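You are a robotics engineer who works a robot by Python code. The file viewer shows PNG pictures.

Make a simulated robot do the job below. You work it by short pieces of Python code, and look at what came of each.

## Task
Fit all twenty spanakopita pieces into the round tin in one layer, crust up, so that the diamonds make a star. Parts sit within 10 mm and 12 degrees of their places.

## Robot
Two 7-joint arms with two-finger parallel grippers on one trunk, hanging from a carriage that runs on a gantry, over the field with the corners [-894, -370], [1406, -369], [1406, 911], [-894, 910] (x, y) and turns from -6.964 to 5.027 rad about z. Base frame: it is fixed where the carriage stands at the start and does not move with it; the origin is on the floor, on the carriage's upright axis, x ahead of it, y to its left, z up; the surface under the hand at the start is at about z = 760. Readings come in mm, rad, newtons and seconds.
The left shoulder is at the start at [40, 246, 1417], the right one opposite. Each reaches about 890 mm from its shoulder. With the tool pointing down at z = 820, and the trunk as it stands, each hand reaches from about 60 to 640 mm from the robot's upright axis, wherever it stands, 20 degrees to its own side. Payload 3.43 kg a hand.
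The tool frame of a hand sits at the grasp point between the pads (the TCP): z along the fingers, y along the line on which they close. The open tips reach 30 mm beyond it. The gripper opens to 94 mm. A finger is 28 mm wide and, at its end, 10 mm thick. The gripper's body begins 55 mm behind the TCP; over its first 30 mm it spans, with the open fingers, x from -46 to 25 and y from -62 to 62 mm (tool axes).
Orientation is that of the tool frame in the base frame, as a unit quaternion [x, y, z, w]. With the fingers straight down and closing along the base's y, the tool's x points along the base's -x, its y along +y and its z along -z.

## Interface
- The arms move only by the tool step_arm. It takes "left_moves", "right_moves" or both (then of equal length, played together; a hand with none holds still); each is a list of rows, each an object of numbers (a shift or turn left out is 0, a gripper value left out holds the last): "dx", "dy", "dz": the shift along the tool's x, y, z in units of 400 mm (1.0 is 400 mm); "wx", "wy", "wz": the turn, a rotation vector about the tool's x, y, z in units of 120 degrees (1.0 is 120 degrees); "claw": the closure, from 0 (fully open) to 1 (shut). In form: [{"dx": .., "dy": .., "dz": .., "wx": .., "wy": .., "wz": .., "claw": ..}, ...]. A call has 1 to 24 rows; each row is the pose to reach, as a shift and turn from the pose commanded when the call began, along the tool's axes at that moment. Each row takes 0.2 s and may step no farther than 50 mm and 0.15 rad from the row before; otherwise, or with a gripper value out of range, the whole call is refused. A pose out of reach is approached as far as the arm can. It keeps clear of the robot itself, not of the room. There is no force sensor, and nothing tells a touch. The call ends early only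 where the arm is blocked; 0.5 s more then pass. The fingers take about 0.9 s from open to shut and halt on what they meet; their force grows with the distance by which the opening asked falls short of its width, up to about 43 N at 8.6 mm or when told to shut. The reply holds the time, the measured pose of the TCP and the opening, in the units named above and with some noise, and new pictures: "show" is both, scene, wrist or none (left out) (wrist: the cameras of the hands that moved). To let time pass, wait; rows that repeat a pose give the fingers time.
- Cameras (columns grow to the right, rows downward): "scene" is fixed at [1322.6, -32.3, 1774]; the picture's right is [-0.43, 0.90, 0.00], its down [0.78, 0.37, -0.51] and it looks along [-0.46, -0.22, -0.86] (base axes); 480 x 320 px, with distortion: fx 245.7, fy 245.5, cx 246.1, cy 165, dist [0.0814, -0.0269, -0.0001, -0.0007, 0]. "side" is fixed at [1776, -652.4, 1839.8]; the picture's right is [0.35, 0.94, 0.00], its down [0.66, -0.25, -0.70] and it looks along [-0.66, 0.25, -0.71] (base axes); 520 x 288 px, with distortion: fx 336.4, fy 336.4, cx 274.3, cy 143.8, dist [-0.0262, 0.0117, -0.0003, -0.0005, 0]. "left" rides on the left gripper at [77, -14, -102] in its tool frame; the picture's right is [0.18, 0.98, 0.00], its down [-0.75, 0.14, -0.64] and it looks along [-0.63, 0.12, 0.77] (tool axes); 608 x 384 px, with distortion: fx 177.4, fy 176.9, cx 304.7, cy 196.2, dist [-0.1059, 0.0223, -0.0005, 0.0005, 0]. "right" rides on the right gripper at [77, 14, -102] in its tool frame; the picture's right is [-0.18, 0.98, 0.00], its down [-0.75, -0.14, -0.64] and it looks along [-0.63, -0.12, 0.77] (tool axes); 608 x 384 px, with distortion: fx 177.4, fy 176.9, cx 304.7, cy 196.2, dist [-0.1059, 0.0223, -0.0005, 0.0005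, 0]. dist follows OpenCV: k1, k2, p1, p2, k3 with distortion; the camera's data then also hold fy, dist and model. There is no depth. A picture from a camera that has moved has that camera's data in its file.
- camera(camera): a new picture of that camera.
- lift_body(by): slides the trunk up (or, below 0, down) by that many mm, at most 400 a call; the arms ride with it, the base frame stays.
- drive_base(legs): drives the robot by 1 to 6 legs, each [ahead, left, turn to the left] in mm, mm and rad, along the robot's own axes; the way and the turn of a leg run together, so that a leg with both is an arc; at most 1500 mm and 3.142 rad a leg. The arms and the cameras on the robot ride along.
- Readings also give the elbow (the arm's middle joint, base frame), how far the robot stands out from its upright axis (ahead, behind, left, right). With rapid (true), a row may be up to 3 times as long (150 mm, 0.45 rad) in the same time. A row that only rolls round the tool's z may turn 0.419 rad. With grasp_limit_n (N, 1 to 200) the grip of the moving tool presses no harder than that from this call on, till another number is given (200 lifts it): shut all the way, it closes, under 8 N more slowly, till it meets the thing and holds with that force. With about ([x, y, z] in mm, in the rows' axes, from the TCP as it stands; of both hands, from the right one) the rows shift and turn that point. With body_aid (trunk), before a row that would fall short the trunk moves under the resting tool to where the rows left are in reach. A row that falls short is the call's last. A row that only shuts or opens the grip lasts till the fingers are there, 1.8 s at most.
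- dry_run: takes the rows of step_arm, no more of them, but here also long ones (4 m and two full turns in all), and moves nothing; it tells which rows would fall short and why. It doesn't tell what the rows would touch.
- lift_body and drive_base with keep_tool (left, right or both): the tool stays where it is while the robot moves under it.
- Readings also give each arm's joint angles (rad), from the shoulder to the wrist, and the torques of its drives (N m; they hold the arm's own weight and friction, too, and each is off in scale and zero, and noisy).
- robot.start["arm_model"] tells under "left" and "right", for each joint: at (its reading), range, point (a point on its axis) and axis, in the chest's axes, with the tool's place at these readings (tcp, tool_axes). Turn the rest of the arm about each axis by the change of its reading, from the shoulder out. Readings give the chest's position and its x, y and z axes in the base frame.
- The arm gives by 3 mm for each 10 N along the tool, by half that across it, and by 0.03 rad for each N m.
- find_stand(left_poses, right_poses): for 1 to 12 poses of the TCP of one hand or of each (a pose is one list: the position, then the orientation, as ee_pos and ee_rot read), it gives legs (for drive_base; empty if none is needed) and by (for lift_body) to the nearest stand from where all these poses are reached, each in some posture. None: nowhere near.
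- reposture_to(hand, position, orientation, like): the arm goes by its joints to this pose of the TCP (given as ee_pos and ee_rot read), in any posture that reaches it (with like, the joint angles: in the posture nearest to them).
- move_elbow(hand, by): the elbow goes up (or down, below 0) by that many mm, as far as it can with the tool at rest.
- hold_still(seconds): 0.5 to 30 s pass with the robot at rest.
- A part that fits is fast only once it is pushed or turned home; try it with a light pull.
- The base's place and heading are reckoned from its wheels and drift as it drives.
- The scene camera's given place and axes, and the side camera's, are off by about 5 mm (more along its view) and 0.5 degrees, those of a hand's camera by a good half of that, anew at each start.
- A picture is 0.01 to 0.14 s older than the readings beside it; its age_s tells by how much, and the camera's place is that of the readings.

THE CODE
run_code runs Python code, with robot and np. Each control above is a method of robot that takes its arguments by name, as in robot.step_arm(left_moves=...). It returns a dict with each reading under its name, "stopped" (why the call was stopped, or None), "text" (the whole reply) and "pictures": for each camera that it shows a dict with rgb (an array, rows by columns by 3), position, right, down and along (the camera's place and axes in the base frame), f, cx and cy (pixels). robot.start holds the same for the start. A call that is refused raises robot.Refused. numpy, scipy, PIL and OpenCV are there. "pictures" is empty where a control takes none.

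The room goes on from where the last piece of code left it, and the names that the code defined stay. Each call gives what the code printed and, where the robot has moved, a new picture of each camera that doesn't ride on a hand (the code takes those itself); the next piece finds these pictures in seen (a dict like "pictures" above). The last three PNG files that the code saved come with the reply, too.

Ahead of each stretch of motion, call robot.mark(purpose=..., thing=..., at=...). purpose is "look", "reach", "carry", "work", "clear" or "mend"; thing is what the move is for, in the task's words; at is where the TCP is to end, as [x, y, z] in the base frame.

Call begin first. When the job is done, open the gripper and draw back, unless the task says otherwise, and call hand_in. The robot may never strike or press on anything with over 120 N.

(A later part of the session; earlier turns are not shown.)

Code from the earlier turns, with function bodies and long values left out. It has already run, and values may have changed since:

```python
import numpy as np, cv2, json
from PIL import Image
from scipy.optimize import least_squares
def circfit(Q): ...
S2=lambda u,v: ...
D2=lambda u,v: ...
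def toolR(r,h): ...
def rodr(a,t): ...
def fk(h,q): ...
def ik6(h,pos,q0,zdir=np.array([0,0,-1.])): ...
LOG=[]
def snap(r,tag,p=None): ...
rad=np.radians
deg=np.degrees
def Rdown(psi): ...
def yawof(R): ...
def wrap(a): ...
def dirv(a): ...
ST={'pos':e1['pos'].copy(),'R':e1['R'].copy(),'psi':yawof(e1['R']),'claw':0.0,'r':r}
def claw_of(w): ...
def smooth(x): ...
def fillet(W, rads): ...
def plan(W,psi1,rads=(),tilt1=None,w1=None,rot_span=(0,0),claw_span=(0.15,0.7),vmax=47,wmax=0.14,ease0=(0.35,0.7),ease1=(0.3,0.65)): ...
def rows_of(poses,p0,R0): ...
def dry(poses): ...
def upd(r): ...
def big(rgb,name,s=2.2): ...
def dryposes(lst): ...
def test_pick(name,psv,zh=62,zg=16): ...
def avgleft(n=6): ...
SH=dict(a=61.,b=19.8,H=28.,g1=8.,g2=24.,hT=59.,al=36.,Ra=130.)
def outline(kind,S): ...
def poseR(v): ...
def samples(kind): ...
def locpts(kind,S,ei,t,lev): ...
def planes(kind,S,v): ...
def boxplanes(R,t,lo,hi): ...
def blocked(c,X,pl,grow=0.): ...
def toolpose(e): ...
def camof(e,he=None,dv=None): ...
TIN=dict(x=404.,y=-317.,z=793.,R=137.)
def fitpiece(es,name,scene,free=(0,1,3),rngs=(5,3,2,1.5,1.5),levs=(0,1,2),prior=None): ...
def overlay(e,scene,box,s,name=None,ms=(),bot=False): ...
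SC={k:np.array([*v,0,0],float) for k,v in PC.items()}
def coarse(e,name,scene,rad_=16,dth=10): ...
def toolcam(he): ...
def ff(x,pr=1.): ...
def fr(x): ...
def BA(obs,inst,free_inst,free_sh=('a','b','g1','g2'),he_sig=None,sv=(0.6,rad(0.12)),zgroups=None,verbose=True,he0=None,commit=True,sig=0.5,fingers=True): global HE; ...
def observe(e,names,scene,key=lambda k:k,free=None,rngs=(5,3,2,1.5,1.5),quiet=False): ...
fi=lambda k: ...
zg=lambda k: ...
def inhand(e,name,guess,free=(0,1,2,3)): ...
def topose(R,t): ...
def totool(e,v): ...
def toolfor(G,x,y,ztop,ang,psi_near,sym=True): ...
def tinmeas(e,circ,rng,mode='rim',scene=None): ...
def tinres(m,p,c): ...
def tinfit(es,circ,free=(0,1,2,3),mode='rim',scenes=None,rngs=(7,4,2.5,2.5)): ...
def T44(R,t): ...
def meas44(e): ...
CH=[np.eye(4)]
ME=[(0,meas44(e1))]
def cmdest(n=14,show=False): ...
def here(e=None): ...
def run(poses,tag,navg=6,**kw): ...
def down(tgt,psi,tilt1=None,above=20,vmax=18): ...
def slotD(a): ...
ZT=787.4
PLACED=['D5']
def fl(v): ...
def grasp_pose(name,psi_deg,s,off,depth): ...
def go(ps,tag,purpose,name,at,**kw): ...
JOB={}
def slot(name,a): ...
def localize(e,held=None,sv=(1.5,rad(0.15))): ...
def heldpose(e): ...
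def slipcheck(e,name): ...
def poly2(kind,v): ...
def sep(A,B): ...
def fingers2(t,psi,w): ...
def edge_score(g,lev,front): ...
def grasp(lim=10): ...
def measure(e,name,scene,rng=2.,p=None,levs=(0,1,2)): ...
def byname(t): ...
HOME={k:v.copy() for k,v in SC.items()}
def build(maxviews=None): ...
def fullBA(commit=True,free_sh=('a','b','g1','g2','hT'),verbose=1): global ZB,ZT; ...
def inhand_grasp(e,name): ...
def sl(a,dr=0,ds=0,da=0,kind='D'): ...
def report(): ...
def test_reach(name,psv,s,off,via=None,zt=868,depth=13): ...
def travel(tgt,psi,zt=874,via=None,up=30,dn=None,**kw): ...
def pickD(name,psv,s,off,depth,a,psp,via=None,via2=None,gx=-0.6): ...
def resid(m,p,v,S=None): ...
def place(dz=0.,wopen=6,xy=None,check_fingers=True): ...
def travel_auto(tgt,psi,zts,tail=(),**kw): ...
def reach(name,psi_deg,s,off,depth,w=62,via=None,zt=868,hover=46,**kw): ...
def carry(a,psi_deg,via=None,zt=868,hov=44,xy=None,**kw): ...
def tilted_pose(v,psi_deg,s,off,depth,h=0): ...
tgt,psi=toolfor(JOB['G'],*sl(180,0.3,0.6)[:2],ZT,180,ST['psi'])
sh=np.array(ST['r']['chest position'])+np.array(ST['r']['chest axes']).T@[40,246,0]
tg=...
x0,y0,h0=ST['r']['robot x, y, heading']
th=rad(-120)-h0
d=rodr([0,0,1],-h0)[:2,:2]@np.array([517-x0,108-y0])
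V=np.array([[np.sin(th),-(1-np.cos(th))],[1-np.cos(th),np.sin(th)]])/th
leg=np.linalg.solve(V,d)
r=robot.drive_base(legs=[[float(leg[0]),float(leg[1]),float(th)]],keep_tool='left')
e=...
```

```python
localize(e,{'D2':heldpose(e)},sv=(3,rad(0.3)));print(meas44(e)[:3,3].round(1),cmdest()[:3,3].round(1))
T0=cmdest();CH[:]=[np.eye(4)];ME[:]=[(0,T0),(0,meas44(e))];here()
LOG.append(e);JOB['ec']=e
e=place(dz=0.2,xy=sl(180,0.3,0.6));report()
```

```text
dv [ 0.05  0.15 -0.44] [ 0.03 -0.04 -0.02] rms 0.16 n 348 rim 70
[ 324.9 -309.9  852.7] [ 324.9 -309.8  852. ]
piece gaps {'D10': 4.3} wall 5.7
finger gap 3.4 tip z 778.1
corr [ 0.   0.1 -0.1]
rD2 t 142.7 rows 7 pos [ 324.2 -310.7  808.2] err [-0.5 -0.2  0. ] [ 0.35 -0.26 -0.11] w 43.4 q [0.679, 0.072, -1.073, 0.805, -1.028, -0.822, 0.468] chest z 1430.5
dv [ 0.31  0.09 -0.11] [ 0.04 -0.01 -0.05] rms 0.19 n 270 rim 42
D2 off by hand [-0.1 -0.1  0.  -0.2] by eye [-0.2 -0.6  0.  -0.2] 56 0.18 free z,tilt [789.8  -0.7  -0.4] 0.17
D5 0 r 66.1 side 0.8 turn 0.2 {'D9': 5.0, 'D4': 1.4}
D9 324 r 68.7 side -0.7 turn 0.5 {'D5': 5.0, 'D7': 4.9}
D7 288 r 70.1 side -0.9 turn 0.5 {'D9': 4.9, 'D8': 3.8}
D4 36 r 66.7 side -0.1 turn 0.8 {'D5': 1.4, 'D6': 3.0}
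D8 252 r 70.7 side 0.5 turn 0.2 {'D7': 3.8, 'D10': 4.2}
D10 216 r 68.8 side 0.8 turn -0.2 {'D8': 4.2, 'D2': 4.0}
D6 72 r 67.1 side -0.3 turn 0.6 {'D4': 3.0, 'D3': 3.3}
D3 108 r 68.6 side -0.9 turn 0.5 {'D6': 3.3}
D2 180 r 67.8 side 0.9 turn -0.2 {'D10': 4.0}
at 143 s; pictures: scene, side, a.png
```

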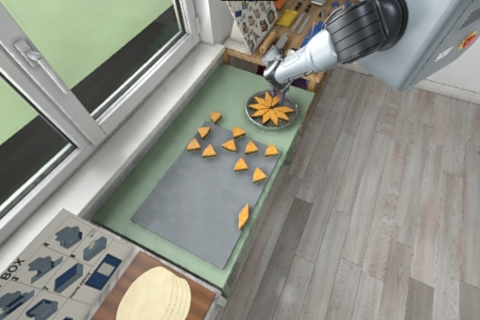

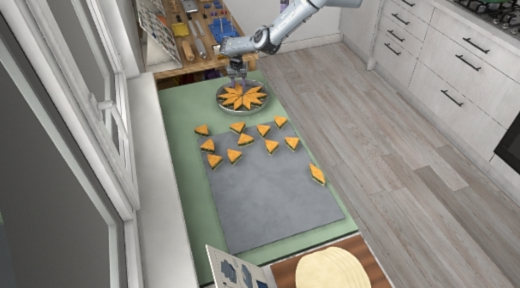

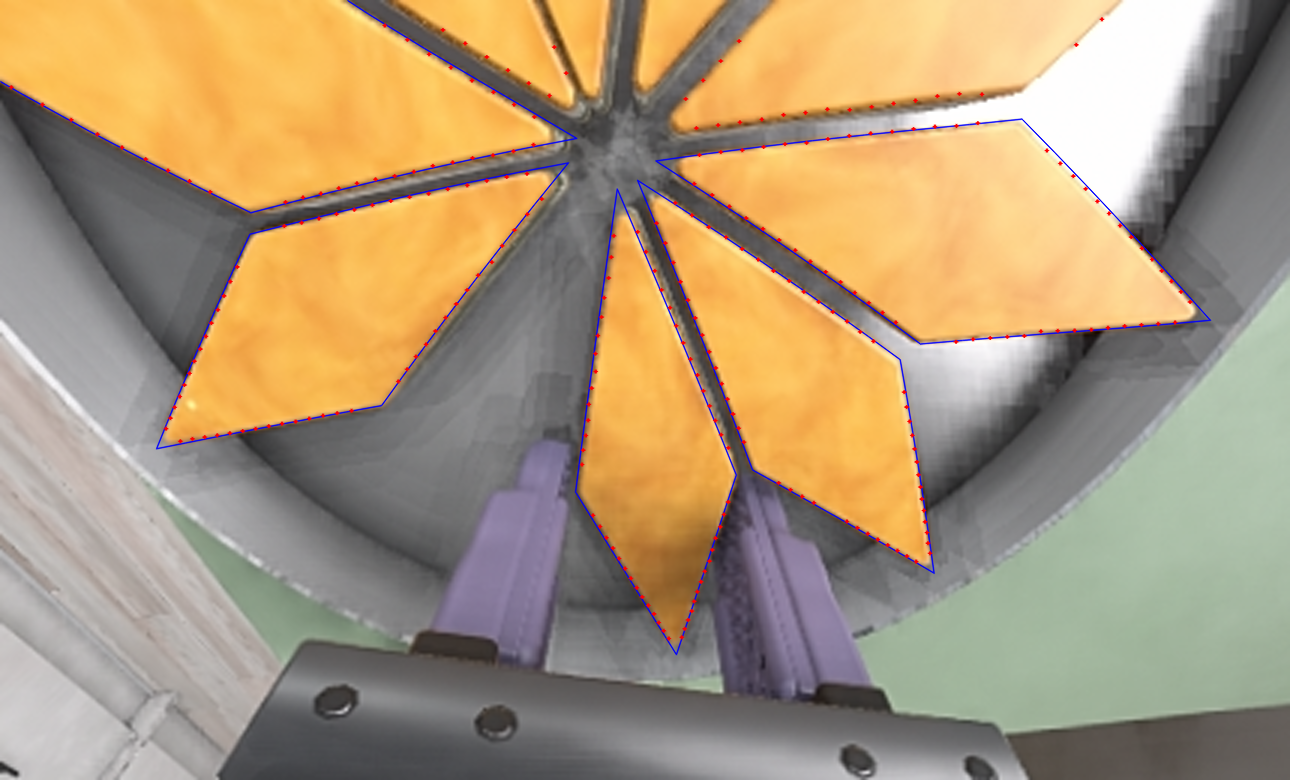

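```python
def test_cycle(name,psv,s,off,depth,a,psp):
    g,psi=grasp_pose(name,psv,s,off,depth);x,y,_=slot(name,a);t_=np.array([x,y,0]);p0=ST['pos'];out=[]
    for bow in(0,50,100):
        def seg(A,B,pa,pb,n):
            return [(np.array([*(A[:2]*(1-f)+B[:2]*f+np.array([0,-bow*0.6])*np.sin(np.pi*f)),868]),Rdown(pa+(pb-pa)*f),None) for f in np.linspace(0,1,n)]
        ps=seg(p0,g,ST['psi'],psi,11)+[(g,Rdown(psi),None)]+seg(g,t_,psi,rad(psp),11)+[(t_+[0,0,820],Rdown(rad(psp)),None)]
        t=robot.dry_run(left_moves=rows_of(ps,ST['pos'],ST['R']))['text']
        if t.startswith('every'): return 'ok bow %d'%bow
    return t[t.find('('):][:70]
print(deg(ST['psi']))
for a in((25,18,-18),(-10,-18,-54),(170,-18,126),(205,18,162)): print(a,test_cycle('D1',a[0],a[1],0,7,144,a[2]))
```

```text
-17.697608382106218
(25, 18, -18) ok bow 0
(-10, -18, -54) ok bow 0
(170, -18, 126) (row 19: joint 5, 7 at its end (1 is at the shoulder); short by 56.0 m
(205, 18, 162) ok bow 0
at 143 s; pictures: scene, side
```

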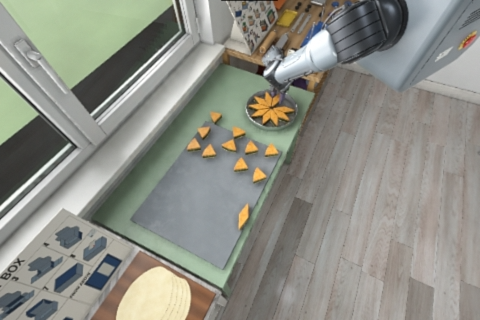

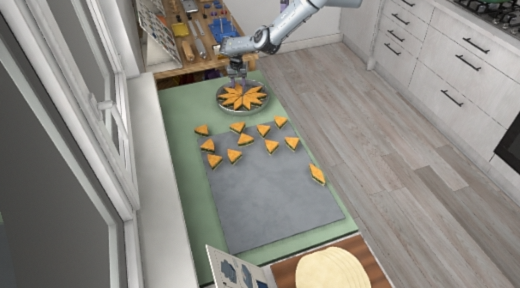

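```python
old=SC['D1'].copy();e=reach('D1',25,18,0,7.3,hover=42);HOME['D1']=SC['D1'].copy()
assert np.hypot(*(SC['D1'][:2]-old[:2]))<6 and abs(SC['D1'][3]-old[3])<4
e=grasp();overlay(e,{'D1':JOB['vg']},(200,40,420,240),4,'b.png',[JOB['ms_g']])
assert 36<e['w']<39
JOB['G'][1][1]=0.5*JOB['G'][1][1]
e=carry(144,-18,zt=876,xy=sl(144,0.7,0))
```

```text
path: bow 0 z 868 rows 18
hD1 t 146.9 rows 18 pos [1015.4 -185.   863.9] err [0.3 0.  1.1] [-0.23  0.   -0.01] w 61.5 q [-0.321, 1.614, -1.374, 1.721, 0.127, -0.106, 0.96] chest z 1430.4
D1 [1015.2 -184.7  798.1    7.2    0.     0. ] was [1015.1 -185.   798.1    7.3] 80 0.17 | free [1016.  -184.1  799.4    7.4   -1.7   -0.2] 0.11
gD1 t 150.1 rows 6 pos [1015.2 -185.   820.1] err [-0.  -0.3 -0.7] [-0.17  0.15 -0.05] w 37.5 q [-0.302, 1.485, -1.349, 1.581, 0.086, -0.093, 0.937] chest z 1430.4
in hand [ 0.75  0.22 22.01] expected [ 0.18 -0.28 22.02] yaw 18.08 top z 798.1 66 0.16
path: bow 0 z 876 rows 17
cD1 t 154.0 rows 17 pos [ 348.8 -274.5  855.3] err [-0.2 -1.3  0.3] [ 0.39 -0.14  0.2 ] w 37.5 q [0.822, 0.225, -1.414, 1.197, -1.222, -0.644, 1.009] chest z 1431.1
edge shifts px {2: -0.28, 3: -0.98}
dv [0.   1.43 0.14] [-0.09  0.01 -0.03] rms 0.22 n 431 rim 74
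at 154 s; pictures: scene, side, c.png, b.png, a.png
```

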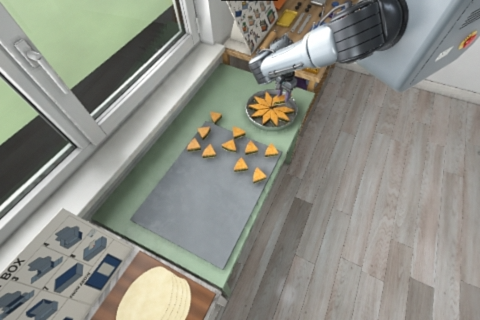

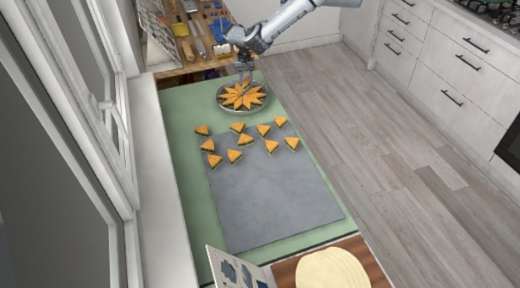

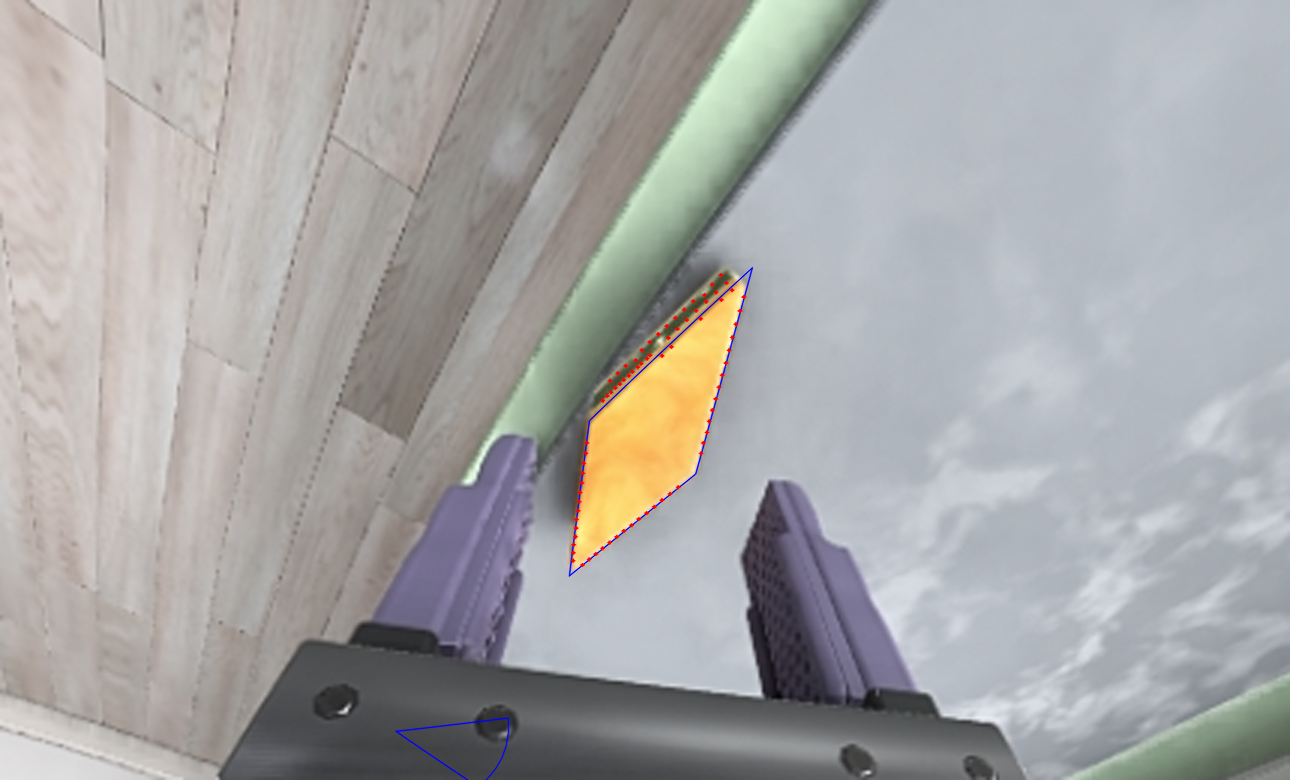

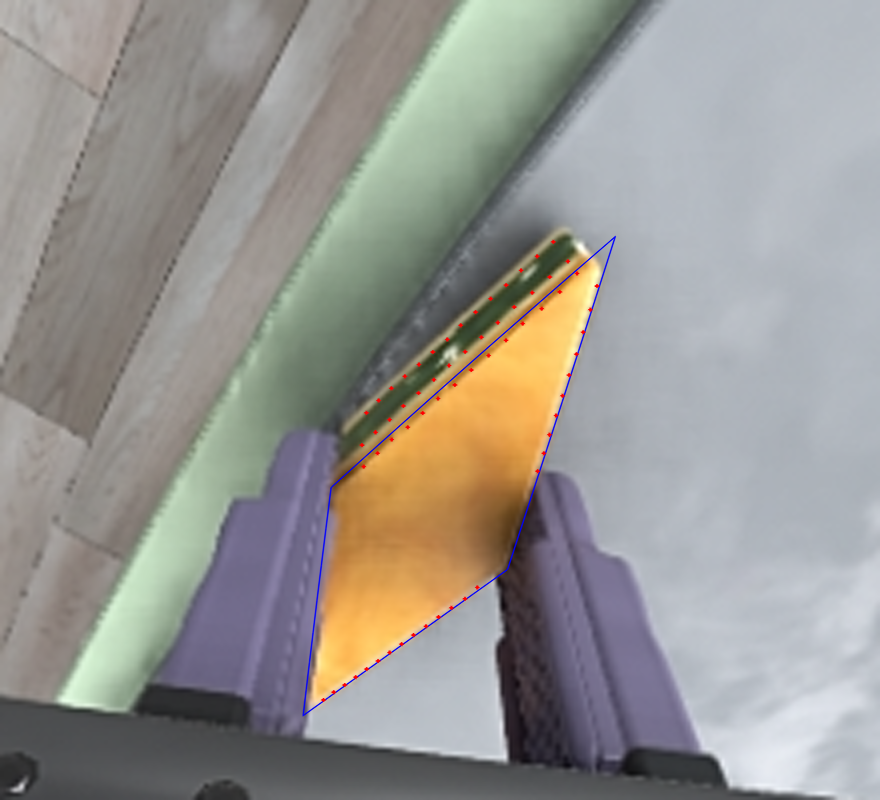

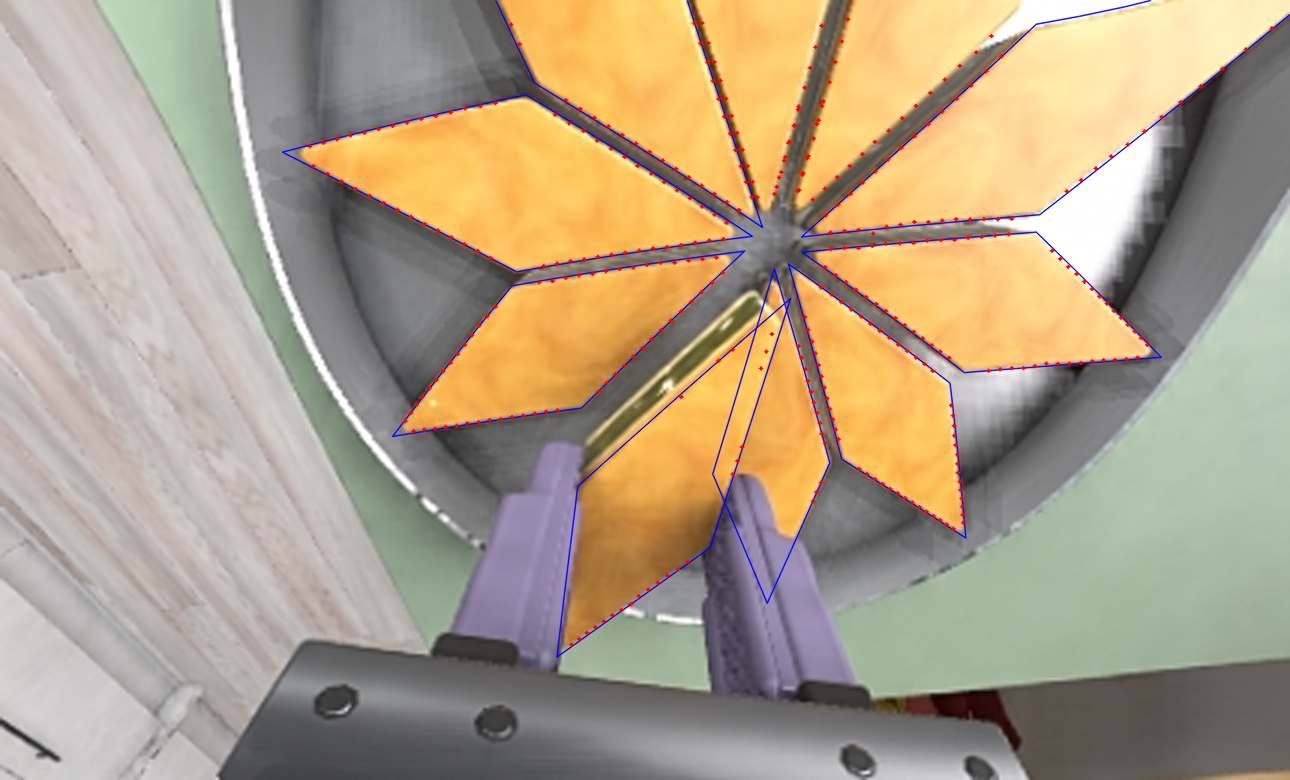

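```python
dz=(30-JOB['G'][1][2])+2.0;print(dz)
e=place(dz=dz,wopen=8,xy=sl(144,0.7,0),check_fingers=False);report()
```

```text
9.988821573940314
piece gaps {'D3': 5.0, 'D2': 4.7} wall 5.3
finger gap -8.9 tip z 791.1
corr [-0.1  0.5  0.2]
rD1 t 155.7 rows 6 pos [ 348.  -274.9  821.9] err [-1.1 -1.2  1.1] [ 0.   -0.    0.14] w 45.7 q [0.792, 0.192, -1.449, 1.086, -1.107, -0.627, 0.906] chest z 1431.1
dv [ 0.17  0.44 -0.24] [-0.04  0.09  0.02] rms 0.24 n 440 rim 59
D1 off by hand [-0.9 -1.3  0.   0.2] by eye [ 0.3 -1.6  0.   0.5] 79 0.17 free z,tilt [789.5   1.6  -0.6] 0.11
D5 0 r 66.1 side 0.8 turn 0.2 {'D9': 5.0, 'D4': 1.4}
D9 324 r 68.7 side -0.7 turn 0.5 {'D5': 5.0, 'D7': 4.9}
D7 288 r 70.1 side -0.9 turn 0.5 {'D9': 4.9, 'D8': 3.8}
D4 36 r 66.7 side -0.1 turn 0.8 {'D5': 1.4, 'D6': 3.0}
D8 252 r 70.7 side 0.5 turn 0.2 {'D7': 3.8, 'D10': 4.2}
D10 216 r 68.8 side 0.8 turn -0.2 {'D8': 4.2, 'D2': 4.0}
D6 72 r 67.1 side -0.3 turn 0.6 {'D4': 3.0, 'D3': 3.3}
D3 108 r 68.6 side -0.9 turn 0.5 {'D6': 3.3, 'D1': 5.9}
D2 180 r 67.8 side 0.9 turn -0.2 {'D10': 4.0, 'D1': 3.2}
D1 144 r 67.1 side 1.2 turn 0.4 {'D3': 5.9, 'D2': 3.2}
at 156 s; pictures: scene, side, a.png
```

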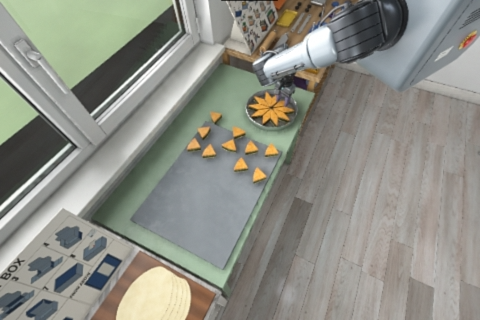

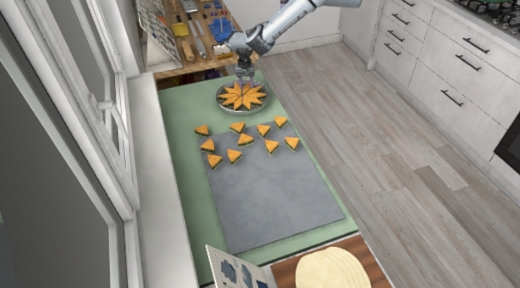

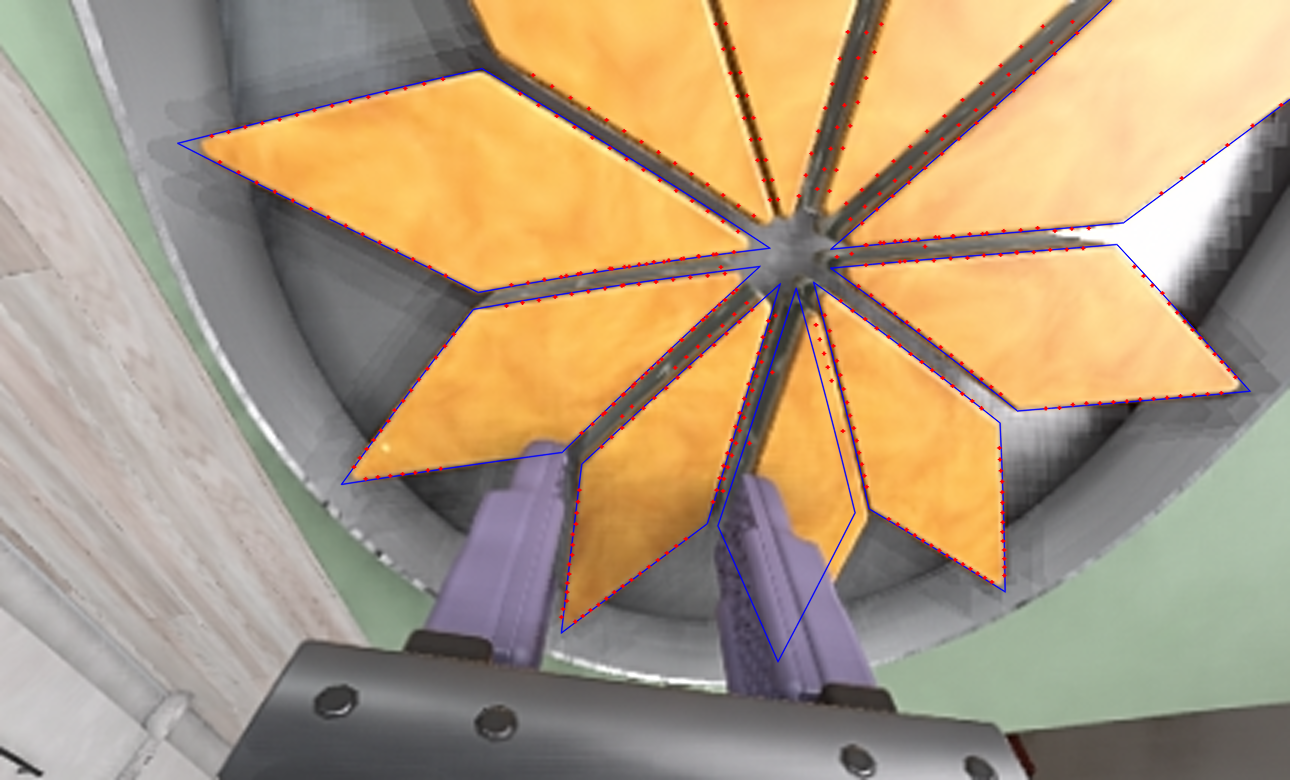

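```python
sc={k:SC[k].copy() for k in PLACED};sc['D2'][:2]+=3.8*dirv(rad(252))[:2]
ms=localize(e) if False else None
o=fitpiece(e,'D2',sc,rngs=(3,2,1.5));print(sc['D2'].round(1),SC['D2'].round(1),o['n'],o['rms'])
for k in('D10','D3','D1'):
    o_=fitpiece(e,k,sc,rngs=(2,1.5));print(k,(sc[k]-SC[k])[:4].round(1),o_['rms'])
print(sep(poly2('D',sc['D2']),poly2('D',sc['D10'])))
a=overlay(e,sc,(260,70,450,240),3.6,None,o['ms']);b=overlay(JOB['ec'],{k:SC[k] for k in('D2','D10','D3')},(260,70,450,240),3.6)
Image.fromarray(np.hstack([b,a])).save('a.png');print(ST['r']['left_joint torques'])
```

```text
[ 337.7 -318.   789.1  180.3    0.     0. ] [ 336.7 -314.3  789.1  179.8    0.     0. ] 29 0.37
D10 [ 0.2 -0.   0.  -0.2] 0.13
D3 [-0.6  0.8  0.  -0.8] 0.48
D1 [-0.1  0.1  0.  -0. ] 0.12
0.27702878300431166
[16.21, -2.23, 4.73, 2.9, -0.02, 0.01, -0.11]
at 156 s; pictures: a.png
```

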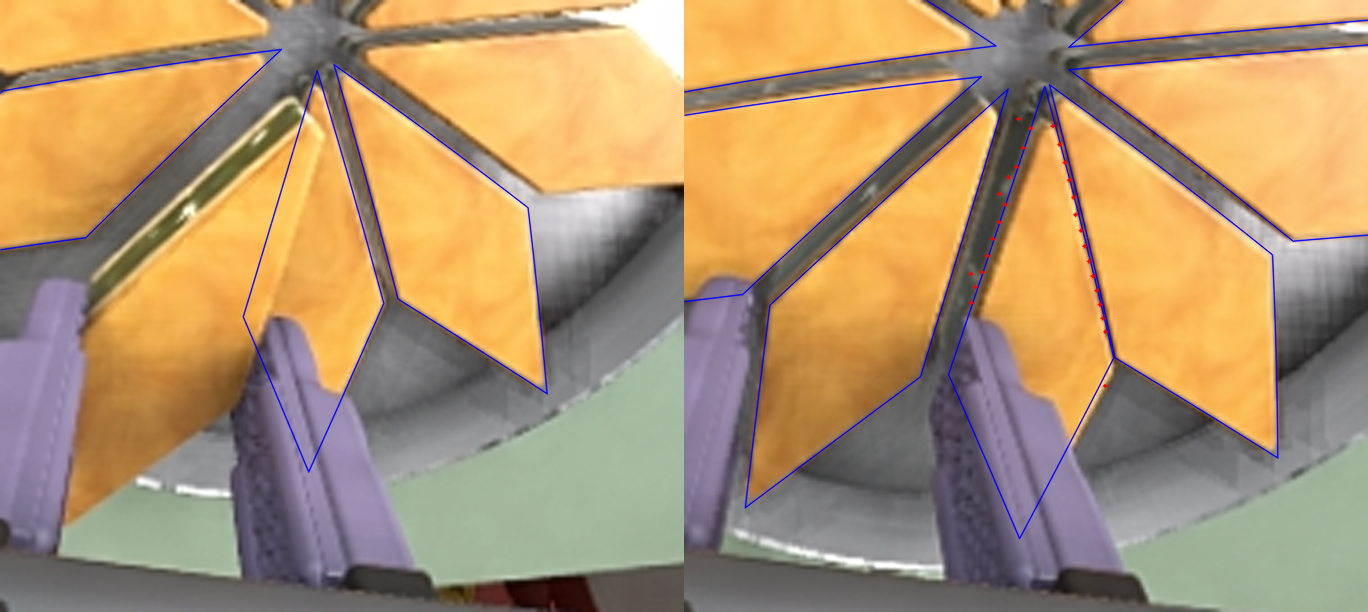

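```python
robot.mark(purpose='mend',thing='spanakopita diamond shifted by a finger tip',at=fl(ST['pos']))
e=run([(ST['pos'],ST['R'],claw_of(39.0))],'rD1')
SC['D2']=np.array([337,-315.2,ZT,180,0,0]);sc={k:SC[k].copy() for k in PLACED};localize(e)
o=fitpiece(e,'D2',sc,rngs=(4,3,2,1.5));print(sc['D2'].round(1),o['n'],o['rms'])
for k in('D10','D3','D1'):
    o_=fitpiece(e,k,sc,rngs=(2,1.5));print(k,(sc[k]-SC[k])[:4].round(1),o_['rms'])
overlay(e,sc,(210,60,450,240),5,'a.png',o['ms']);print(ST['r']['left_joint torques'])
```

```text
rD1 t 156.5 rows 1 pos [ 347.9 -274.8  821.8] err [-1.1 -0.8  0.8] [-0.08  0.09 -0.18] w 38.9 q [0.794, 0.194, -1.45, 1.087, -1.105, -0.628, 0.901] chest z 1431.1
dv [-0.07  0.12 -0.12] [0.03 0.04 0.  ] rms 0.27 n 468 rim 62
[ 336.8 -317.4  789.1  179.8    0.     0. ] 49 0.5
D10 [ 0.1 -0.1  0.  -0.2] 0.13
D3 [-0.2 -2.6  0.   1.2] 0.4
D1 [ 0.2 -0.   0.  -0.1] 0.08
[15.14, -1.74, 4.34, 3.75, -0.22, 0.0, -0.02]
at 157 s; pictures: scene, side, a.png
```

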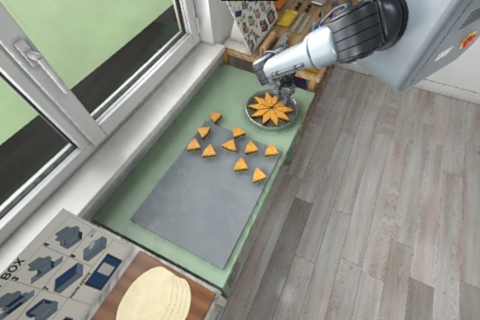

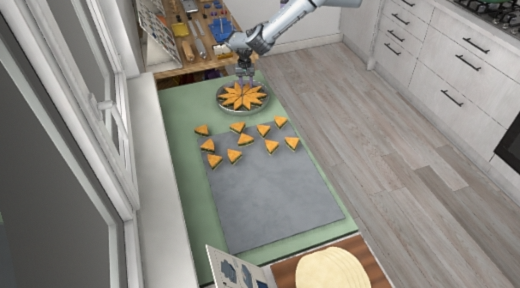

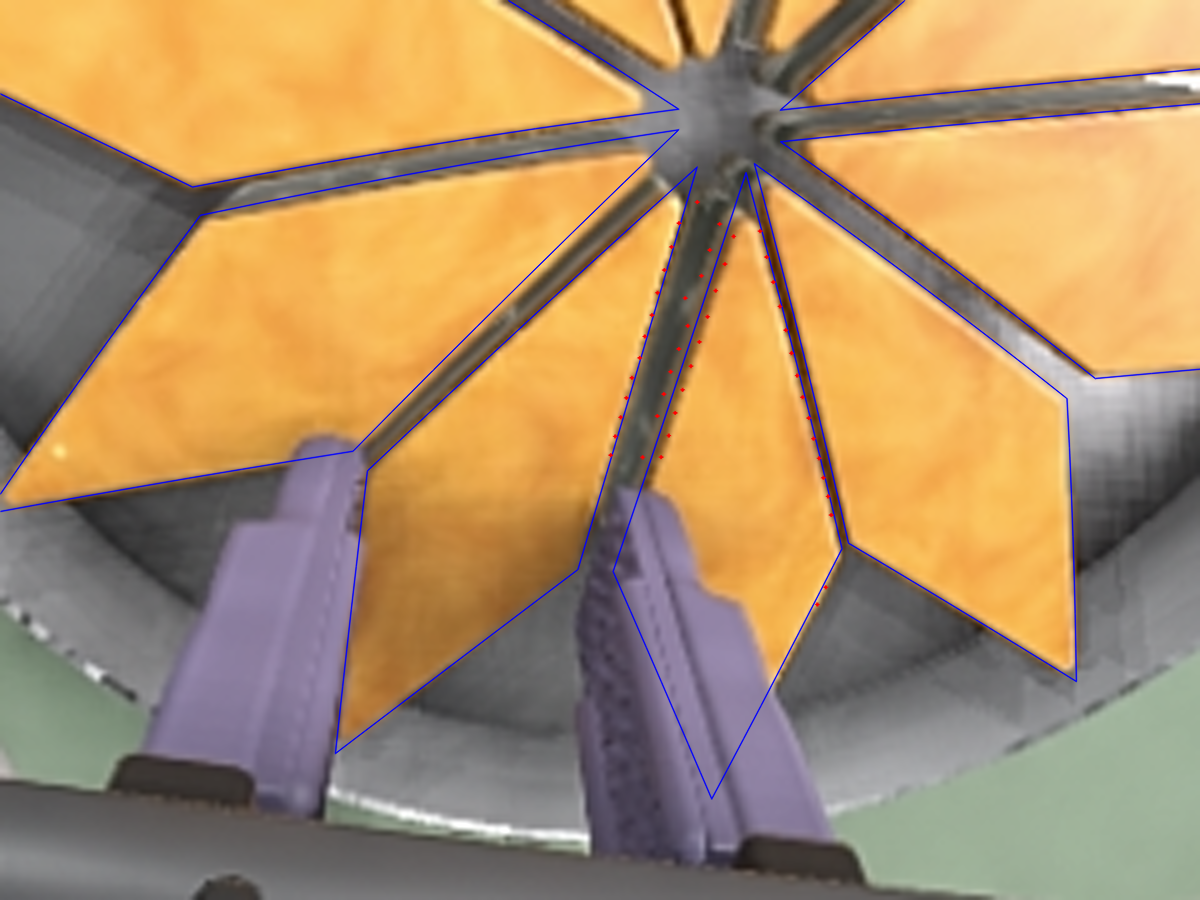

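```python
sc={k:SC[k].copy() for k in PLACED};sc['D2']=np.array([335,-317.4,ZT,180,0,0]);sc['D3'][:4]+=[-0.2,-2,0,1]
for k in('D2','D3'): o=fitpiece(e,k,sc,rngs=(3,2,1.5),levs=(0,));print(k,sc[k].round(1),o['n'],o['rms'])
SC.update(sc);report()
overlay(e,sc,(210,60,450,240),5,'a.png',o['ms'])
def pocket(a,verbose=True):
    """best pose of a rim piece in the pocket at angle a: equal gaps to its neighbours and the wall"""
    x,y,ang=slot('T',a);nb=[k for k in PLACED if np.hypot(SC[k][0]-x,SC[k][1]-y)<75];c=np.array([TIN['x'],TIN['y']])
    def gaps(v):
        me=poly2('T',np.array([v[0],v[1],0,v[2]]));return np.array([sep(me,poly2(k[0],SC[k])) for k in nb]+[134.5-np.hypot(*(me-c).T).max()])
    from scipy.optimize import minimize
    f=lambda v:np.log(np.exp(-3*gaps(v)).sum())/3+0.02*(v[2]-ang)**2
    r_=minimize(f,[x,y,ang],method='Nelder-Mead',options=dict(initial_simplex=np.array([x,y,ang])+np.vstack([np.zeros(3),np.eye(3)]),xatol=.02,fatol=1e-3))
    if verbose: print(a,'shift',(r_.x-[x,y,ang]).round(1),dict(zip(nb+['wall'],gaps(r_.x).round(1).tolist())))
    return tuple(r_.x)
RT=111.5
for a in range(18,360,36): pocket(a)
```

```text
D2 [ 335.2 -317.9  789.1  179.8    0.     0. ] 26 0.06
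D3 [ 383.  -250.3  789.1  108.4    0.     0. ] 50 0.19
D5 0 r 66.1 side 0.8 turn 0.2 {'D9': 5.0, 'D4': 1.4}
D9 324 r 68.7 side -0.7 turn 0.5 {'D5': 5.0, 'D7': 4.9}
D7 288 r 70.1 side -0.9 turn 0.5 {'D9': 4.9, 'D8': 3.8}
D4 36 r 66.7 side -0.1 turn 0.8 {'D5': 1.4, 'D6': 3.0}
D8 252 r 70.7 side 0.5 turn 0.2 {'D7': 3.8, 'D10': 4.2}
D10 216 r 68.8 side 0.8 turn -0.2 {'D8': 4.2, 'D2': 1.0}
D6 72 r 67.1 side -0.3 turn 0.6 {'D4': 3.0, 'D3': 4.5}
D3 108 r 66.7 side 0.9 turn 0.4 {'D6': 4.5, 'D1': 3.4}
D2 180 r 69.3 side 4.4 turn -0.2 {'D10': 1.0, 'D1': 7.1}
D1 144 r 67.1 side 1.2 turn 0.4 {'D3': 3.4, 'D2': 7.1}
18 shift [0.1 0.5 0.2] {'D5': 2.8, 'D4': 2.8, 'wall': 2.7}
54 shift [-0.2  0.2  0.6] {'D4': 2.8, 'D6': 2.6, 'wall': 2.6}
90 shift [-0.8 -0.2  0.4] {'D6': 3.2, 'D3': 3.2, 'wall': 3.2}
126 shift [-1.  -0.8  0.4] {'D3': 2.9, 'D1': 3.1, 'wall': 2.9}
162 shift [-0.1 -2.7  0.5] {'D2': 3.3, 'D1': 3.1, 'wall': 3.1}
198 shift [-0.  -3.1 -0.2] {'D10': 1.2, 'D2': 1.0, 'wall': 1.0}
234 shift [-0.1 -0.8  0.2] {'D8': 2.4, 'D10': 2.2, 'wall': 2.2}
270 shift [ 0.1 -1.1  0.3] {'D7': 1.8, 'D8': 1.9, 'wall': 1.7}
306 shift [-0.1 -0.4  0.5] {'D9': 2.3, 'D7': 2.5, 'wall': 2.3}
342 shift [0.  0.8 0.4] {'D5': 3.2, 'D9': 3.2, 'wall': 3.1}
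at 157 s; pictures: a.png
```

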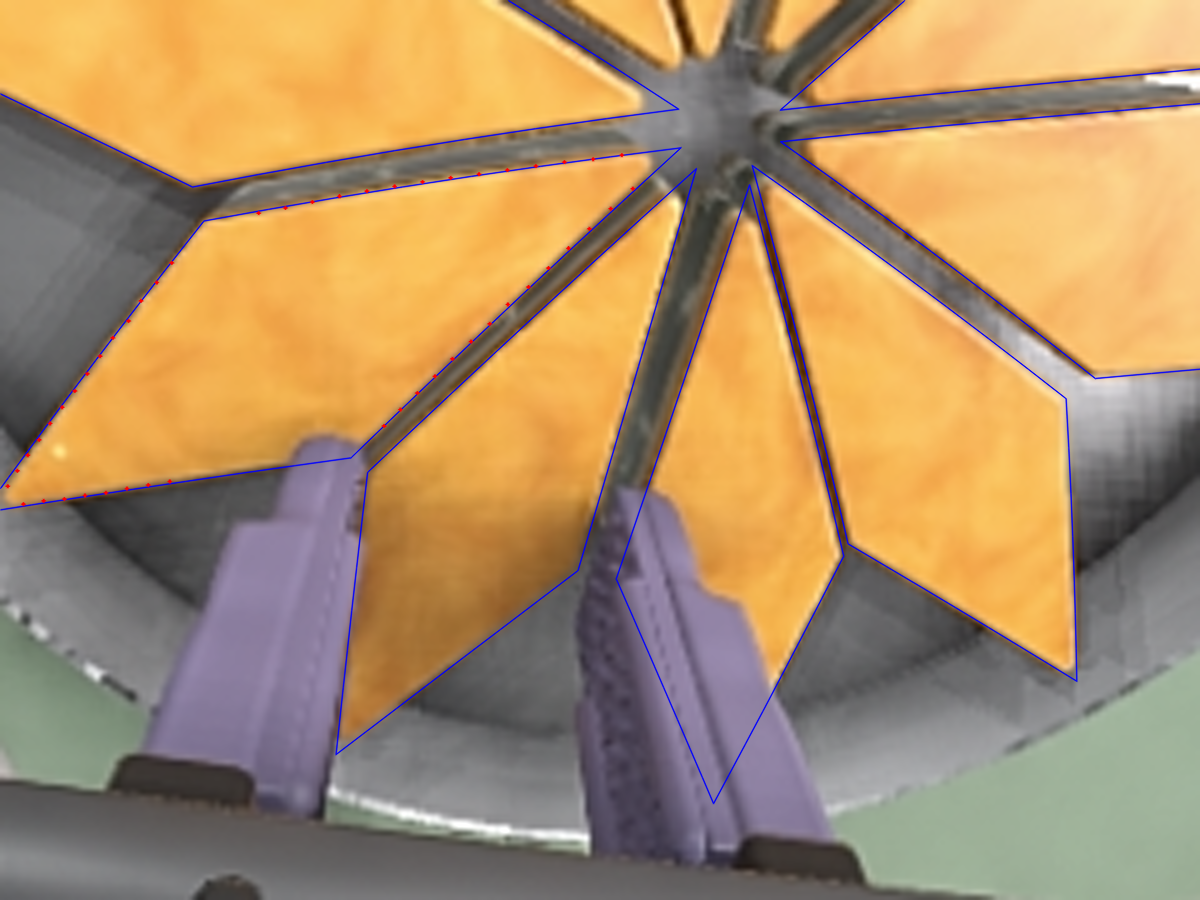

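```python
TIP=33.3
v=SC['D2'];psi=rad(v[3]-18-180);xh=dirv(psi);yh=Rdown(psi)[:,1];print(deg(psi),yh)
best=[];c=np.array([TIN['x'],TIN['y']])
for off in np.arange(14,40,2.):
  for w in np.arange(36,70,2.):
    # pad of the +y finger 3 mm from D2's outer edge
    t=v[:3]-off*xh+(19+3-w/2)*yh;t2=t-6.3*yh
    g0=min(sep(F,poly2('D',SC[k])) for F in fingers2(t,psi,w) for k in PLACED)
    g1=min(sep(F,poly2('D',SC[k])) for F in fingers2(t2,psi,w) for k in PLACED if k!='D2')
    g2=min(sep(F,poly2('D',SC[k])) for F in fingers2(t,psi,w) for k in PLACED if k!='D2')
    wall=134.5-max(np.hypot(*(F-c).T).max() for tt in(t,t2) for F in fingers2(tt,psi,w))
    best.append((off,w,round(g0,1),round(min(g1,g2),1),round(wall,1)))
for off in np.arange(14,40,2.): print(max([b for b in best if b[0]==off],key=lambda b:min(b[2]+1,b[3],b[4])))
```

```text
-18.243763293175817 [-0.31306043 -0.94973321  0.        ]
(np.float64(14.0), np.float64(36.0), np.float64(-5.0), np.float64(-4.2), np.float64(25.4))
(np.float64(16.0), np.float64(36.0), np.float64(-5.0), np.float64(-4.2), np.float64(23.7))
(np.float64(18.0), np.float64(36.0), np.float64(-5.0), np.float64(-4.2), np.float64(22.0))
(np.float64(20.0), np.float64(36.0), np.float64(-4.2), np.float64(-3.3), np.float64(20.3))
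(np.float64(22.0), np.float64(36.0), np.float64(-3.0), np.float64(-2.2), np.float64(18.6))
(np.float64(24.0), np.float64(36.0), np.float64(-1.8), np.float64(-1.0), np.float64(16.8))
(np.float64(26.0), np.float64(36.0), np.float64(-0.7), np.float64(0.1), np.float64(15.1))
(np.float64(28.0), np.float64(36.0), np.float64(0.5), np.float64(1.3), np.float64(13.4))
(np.float64(30.0), np.float64(36.0), np.float64(1.7), np.float64(2.5), np.float64(11.6))
(np.float64(32.0), np.float64(36.0), np.float64(2.9), np.float64(3.6), np.float64(9.8))
(np.float64(34.0), np.float64(36.0), np.float64(2.9), np.float64(4.8), np.float64(8.0))
(np.float64(36.0), np.float64(36.0), np.float64(2.9), np.float64(5.9), np.float64(6.3))
(np.float64(38.0), np.float64(36.0), np.float64(2.9), np.float64(7.1), np.float64(4.5))
at 157 s; pictures: none, as the robot has not moved
```

```python
x,y,_=sl(180,0.7,0.9);psi=0.;t=np.array([x-25,y,ZT-8+TIP]);w0=46.
print({k:[round(float(sep(F,poly2('D',SC[k]))),1) for F in fingers2(t,psi,w0)] for k in('D1','D2','D10')})
s_=(SC['D2'][0]-(t[0]+14));w1=2*SH['b']*(1-s_/SH['a'])+0.3;print(s_,w1)
p0=ST['pos'];zc=ZT+TIP+14
ps=plan([p0*[1,1,0]+[0,0,zc+3],t*[1,1,0]+[0,0,zc+3],t],psi,rads=[(9,15),(15,9)],rot_span=(12,16),w1=w0,claw_span=(0.2,0.55),vmax=11,ease0=(0.5,),ease1=(0.3,0.7))
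print(np.array([np.r_[p-t,deg(yawof(R)),94*(1-c)] for p,R,c in ps]).round(1))
Rp=Rdown(psi);ps+=[(t,Rp,None),(t,Rp,claw_of(w1)),(t,Rp,claw_of(w1+6)),(t+[0,0,8],Rp,None),(t+[0,0,24],Rp,None),(t+[0,0,40],Rp,None),(t+[0,0,48],Rp,None)]
tt=dry(ps)['text'];print(len(ps),tt);assert tt.startswith('every')
robot.mark(purpose='mend',thing='spanakopita diamond shifted by a finger tip',at=fl(t))
e=run(ps,'rD1')
SC['D2']=np.array([x-1,y,ZT,180,0,0]);localize(e);sc={k:SC[k].copy() for k in PLACED};ms=[]
for k in('D2','D3','D1','D10'): o=fitpiece(e,k,sc,rngs=(3,2,1.5),levs=(0,));print(k,sc[k].round(1),o['n'],o['rms']);ms+=o['ms']
SC.update(sc);report();overlay(e,sc,(90,0,520,260),3,'a.png',ms)
for a in range(90,240,36): pocket(a)
```

```text
{'D1': [47.7, 4.1], 'D2': [2.5, 9.2], 'D10': [4.4, 48.4]}
9.709566142346205 34.020329898180854
[[ 37.3  40.3  12.1 -17.9  39. ]
 [ 35.6  38.4  21.9 -17.1  39. ]
 [ 28.9  31.2  24.9 -14.2  40.2]
 [ 21.7  23.4  25.  -10.9  43.6]
 [ 14.6  15.7  25.   -7.4  45.9]
 [  7.4   8.   24.8  -4.   46. ]
 [  1.    1.1  20.8  -1.1  46. ]
 [  0.    0.   10.5   0.   46. ]
 [  0.    0.    3.2   0.   46. ]
 [  0.    0.    0.    0.   46. ]]
17 every row is in reach
rD1 t 161.1 rows 17 pos [ 312.4 -313.8  861.9] err [ 0.9  0.5 -0.5] [0.33 0.05 0.07] w 40.6 q [0.845, 0.112, -1.29, 0.941, -1.213, -0.656, 1.127] chest z 1431.1
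dv [-0.7   0.27 -0.1 ] [-0.26 -0.07  0.07] rms 0.31 n 414 rim 72
D2 [ 335.3 -315.4  789.1  178.9    0.     0. ] 56 0.13
D3 [ 383.  -250.3  789.1  108.8    0.     0. ] 56 0.1
D1 [ 349.7 -274.9  789.1  143.9    0.     0. ] 56 0.18
D10 [ 349.6 -354.1  789.1  215.9    0.     0. ] 56 0.29
D5 0 r 66.1 side 0.8 turn 0.2 {'D9': 5.0, 'D4': 1.4}
D9 324 r 68.7 side -0.7 turn 0.5 {'D5': 5.0, 'D7': 4.9}
D7 288 r 70.1 side -0.9 turn 0.5 {'D9': 4.9, 'D8': 3.8}
D4 36 r 66.7 side -0.1 turn 0.8 {'D5': 1.4, 'D6': 3.0}
D8 252 r 70.7 side 0.5 turn 0.2 {'D7': 3.8, 'D10': 4.3}
D10 216 r 68.3 side 0.6 turn -0.1 {'D8': 4.3, 'D2': 2.1}
D6 72 r 67.1 side -0.3 turn 0.6 {'D4': 3.0, 'D3': 4.1}
D3 108 r 66.7 side 0.9 turn 0.8 {'D6': 4.1, 'D1': 3.3}
D2 180 r 69.1 side 2.0 turn -1.1 {'D10': 2.1, 'D1': 4.8}
D1 144 r 67.0 side 1.0 turn -0.1 {'D3': 3.3, 'D2': 4.8}
90 shift [-0.9 -0.4  0.7] {'D6': 3.3, 'D3': 3.2, 'wall': 3.2}
126 shift [-1.1 -0.4  0.6] {'D3': 2.7, 'D1': 2.7, 'wall': 2.6}
162 shift [-0.4 -0.4 -0. ] {'D2': 2.7, 'D1': 2.5, 'wall': 2.5}
198 shift [-0.  -1.6 -0.2] {'D10': 2.1, 'D2': 1.9, 'wall': 1.9}
234 shift [-0.2 -0.6  0.1] {'D8': 2.4, 'D10': 2.4, 'wall': 2.3}
at 161 s; pictures: scene, side, a.png
```

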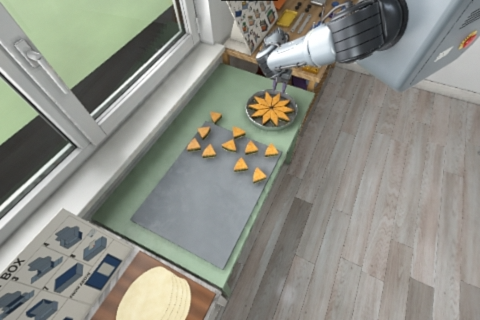

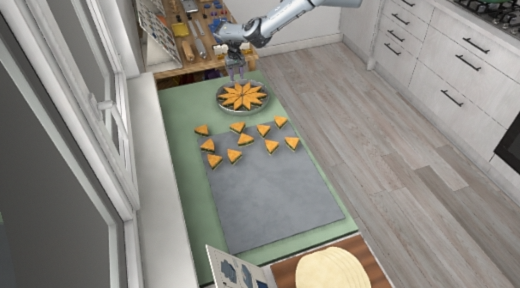

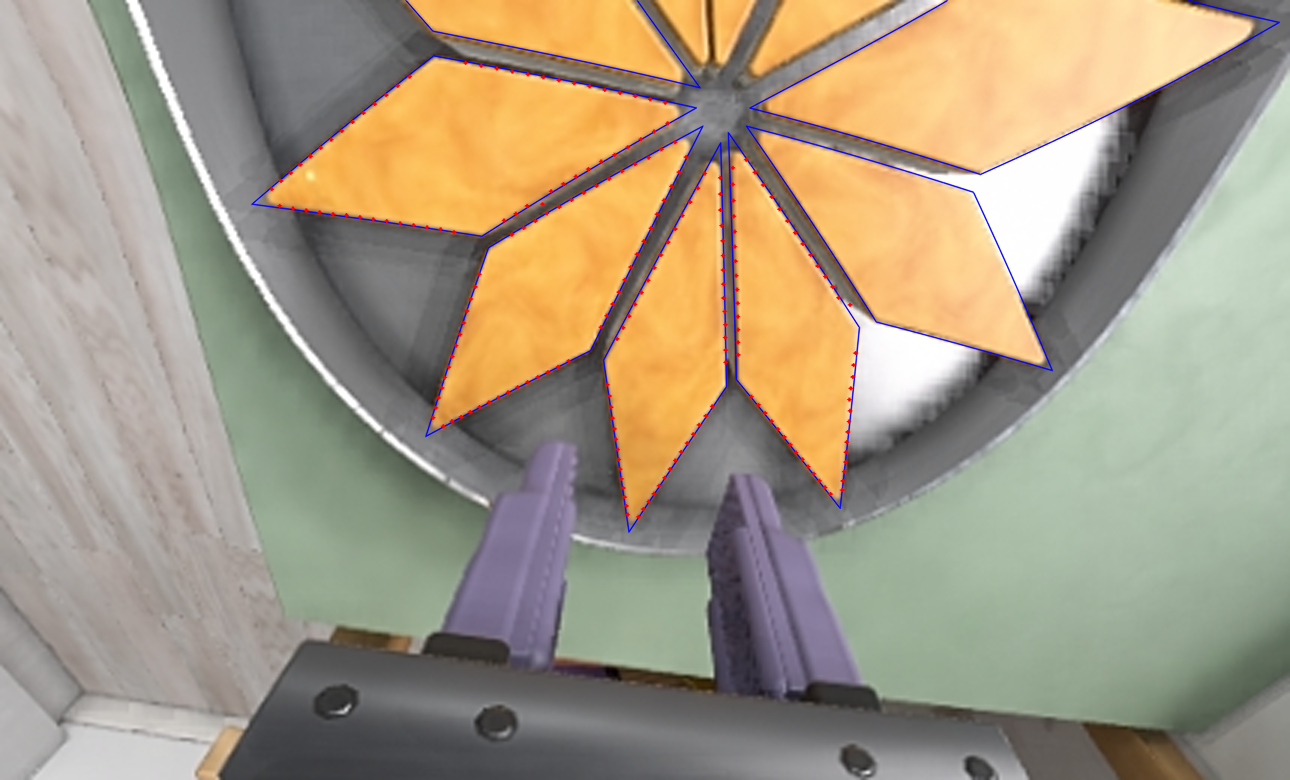

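```python
_localize=localize
def localize(e,held=None,sv=(1.5,rad(0.15))):
    sc={k:SC[k] for k in PLACED};sc.update(held or {});circ=np.array([TIN['x'],TIN['y'],TIN['z'],TIN['R']]);svv=np.array([sv[0]]*3+[sv[1]]*3)
    for rg in(3,2,1.5):
        p=camof(e);ms=[m for m in(measure(e,k,sc,rg,p,levs=(0,)) for k in PLACED) if len(m['t'])>=6];mt=tinmeas(e,circ,max(rg,2.5),'rim',sc)
        def f(x):
            q=camof(e,None,x);r_=np.concatenate([resid(m,q,SC[m['name']]) for m in ms]+[tinres(mt,q,circ)*0.7])
            return np.r_[np.sign(r_)*np.sqrt(2*0.09*(np.sqrt(1+r_**2/0.09)-1))/0.6,x/svv]
        r_=least_squares(f,e.get('dv',np.zeros(6)),x_scale=svv);e['dv']=r_.x
    print('dv',r_.x[:3].round(2),deg(r_.x[3:]).round(2),'rms',(np.sqrt(np.mean(r_.fun[:-6]**2))*0.6).round(2),'n',len(r_.fun)-6,'rim',len(mt['an']));e['mt']=mt;return ms
_gp=grasp_pose
def grasp_pose(name,psi_deg,s,off,depth):
    if name[0]=='D': return _gp(name,psi_deg,s,off,depth)
    v=SC[name];psi=rad(v[3]+90);psi+=np.pi*np.round((rad(psi_deg)-psi)/np.pi)
    return v[:3]+(8.8+off)*dirv(rad(v[3]))+[0,0,30-depth],psi
def fingergap(name,w):
    g,psi=grasp_pose(name,JOB['psi'],0,JOB['off'],4.5)
    return {k:round(float(min(sep(F,poly2('T',SC[k])) for F in fingers2(g,psi,w))),1) for k in SC if k[0]=='T' and k not in PLACED and np.hypot(*(SC[k][:2]-g[:2]))<120}
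def reachT(name,psv,w=72,off=0.):
    old=SC[name].copy();e=reach(name,psv,0,off,4.5,w=w,hover=40,zt=872);HOME[name]=SC[name].copy()
    for k in SC:
        if k[0]=='T' and k!=name and k not in PLACED and np.hypot(*(SC[k][:2]-SC[name][:2]))<130:
            S_={a:b.copy() for a,b in SC.items()};o=fitpiece(e,k,S_,rngs=(5,3,2,1.5))
            if o and o['n']>45 and o['rms']<0.25: print('  ',k,(S_[k]-SC[k])[[0,1,3]].round(1),o['n'],o['rms']);SC[k]=S_[k]
    fg=fingergap(name,w);print('finger gaps',fg);JOB['ok']=np.hypot(*(SC[name][:2]-old[:2]))<6 and abs(SC[name][3]-old[3])<4 and min(fg.values())>1.5;return e
e=reachT('T1',-1)
```

```text
path: bow 0 z 872 rows 10
hT1 t 163.6 rows 10 pos [ 663.1 -199.8  863.2] err [ 0.5 -0.3 -0.4] [ 0.19  0.24 -0.04] w 72.0 q [0.354, 1.11, -1.365, 2.044, -0.815, -0.791, 1.044] chest z 1430.2
T1 [ 662.4 -208.3  798.1   88.7    0.     0. ] was [ 662.4 -208.3  798.1   88.8] 69 0.27 | free [ 662.6 -208.3  797.9   88.8   -0.4    1.3] 0.3
   T3 [-0.5 -0.   1. ] 71 0.23
finger gaps {'T1': 5.8, 'T3': 19.6}
at 164 s; pictures: scene, side, c.png
```

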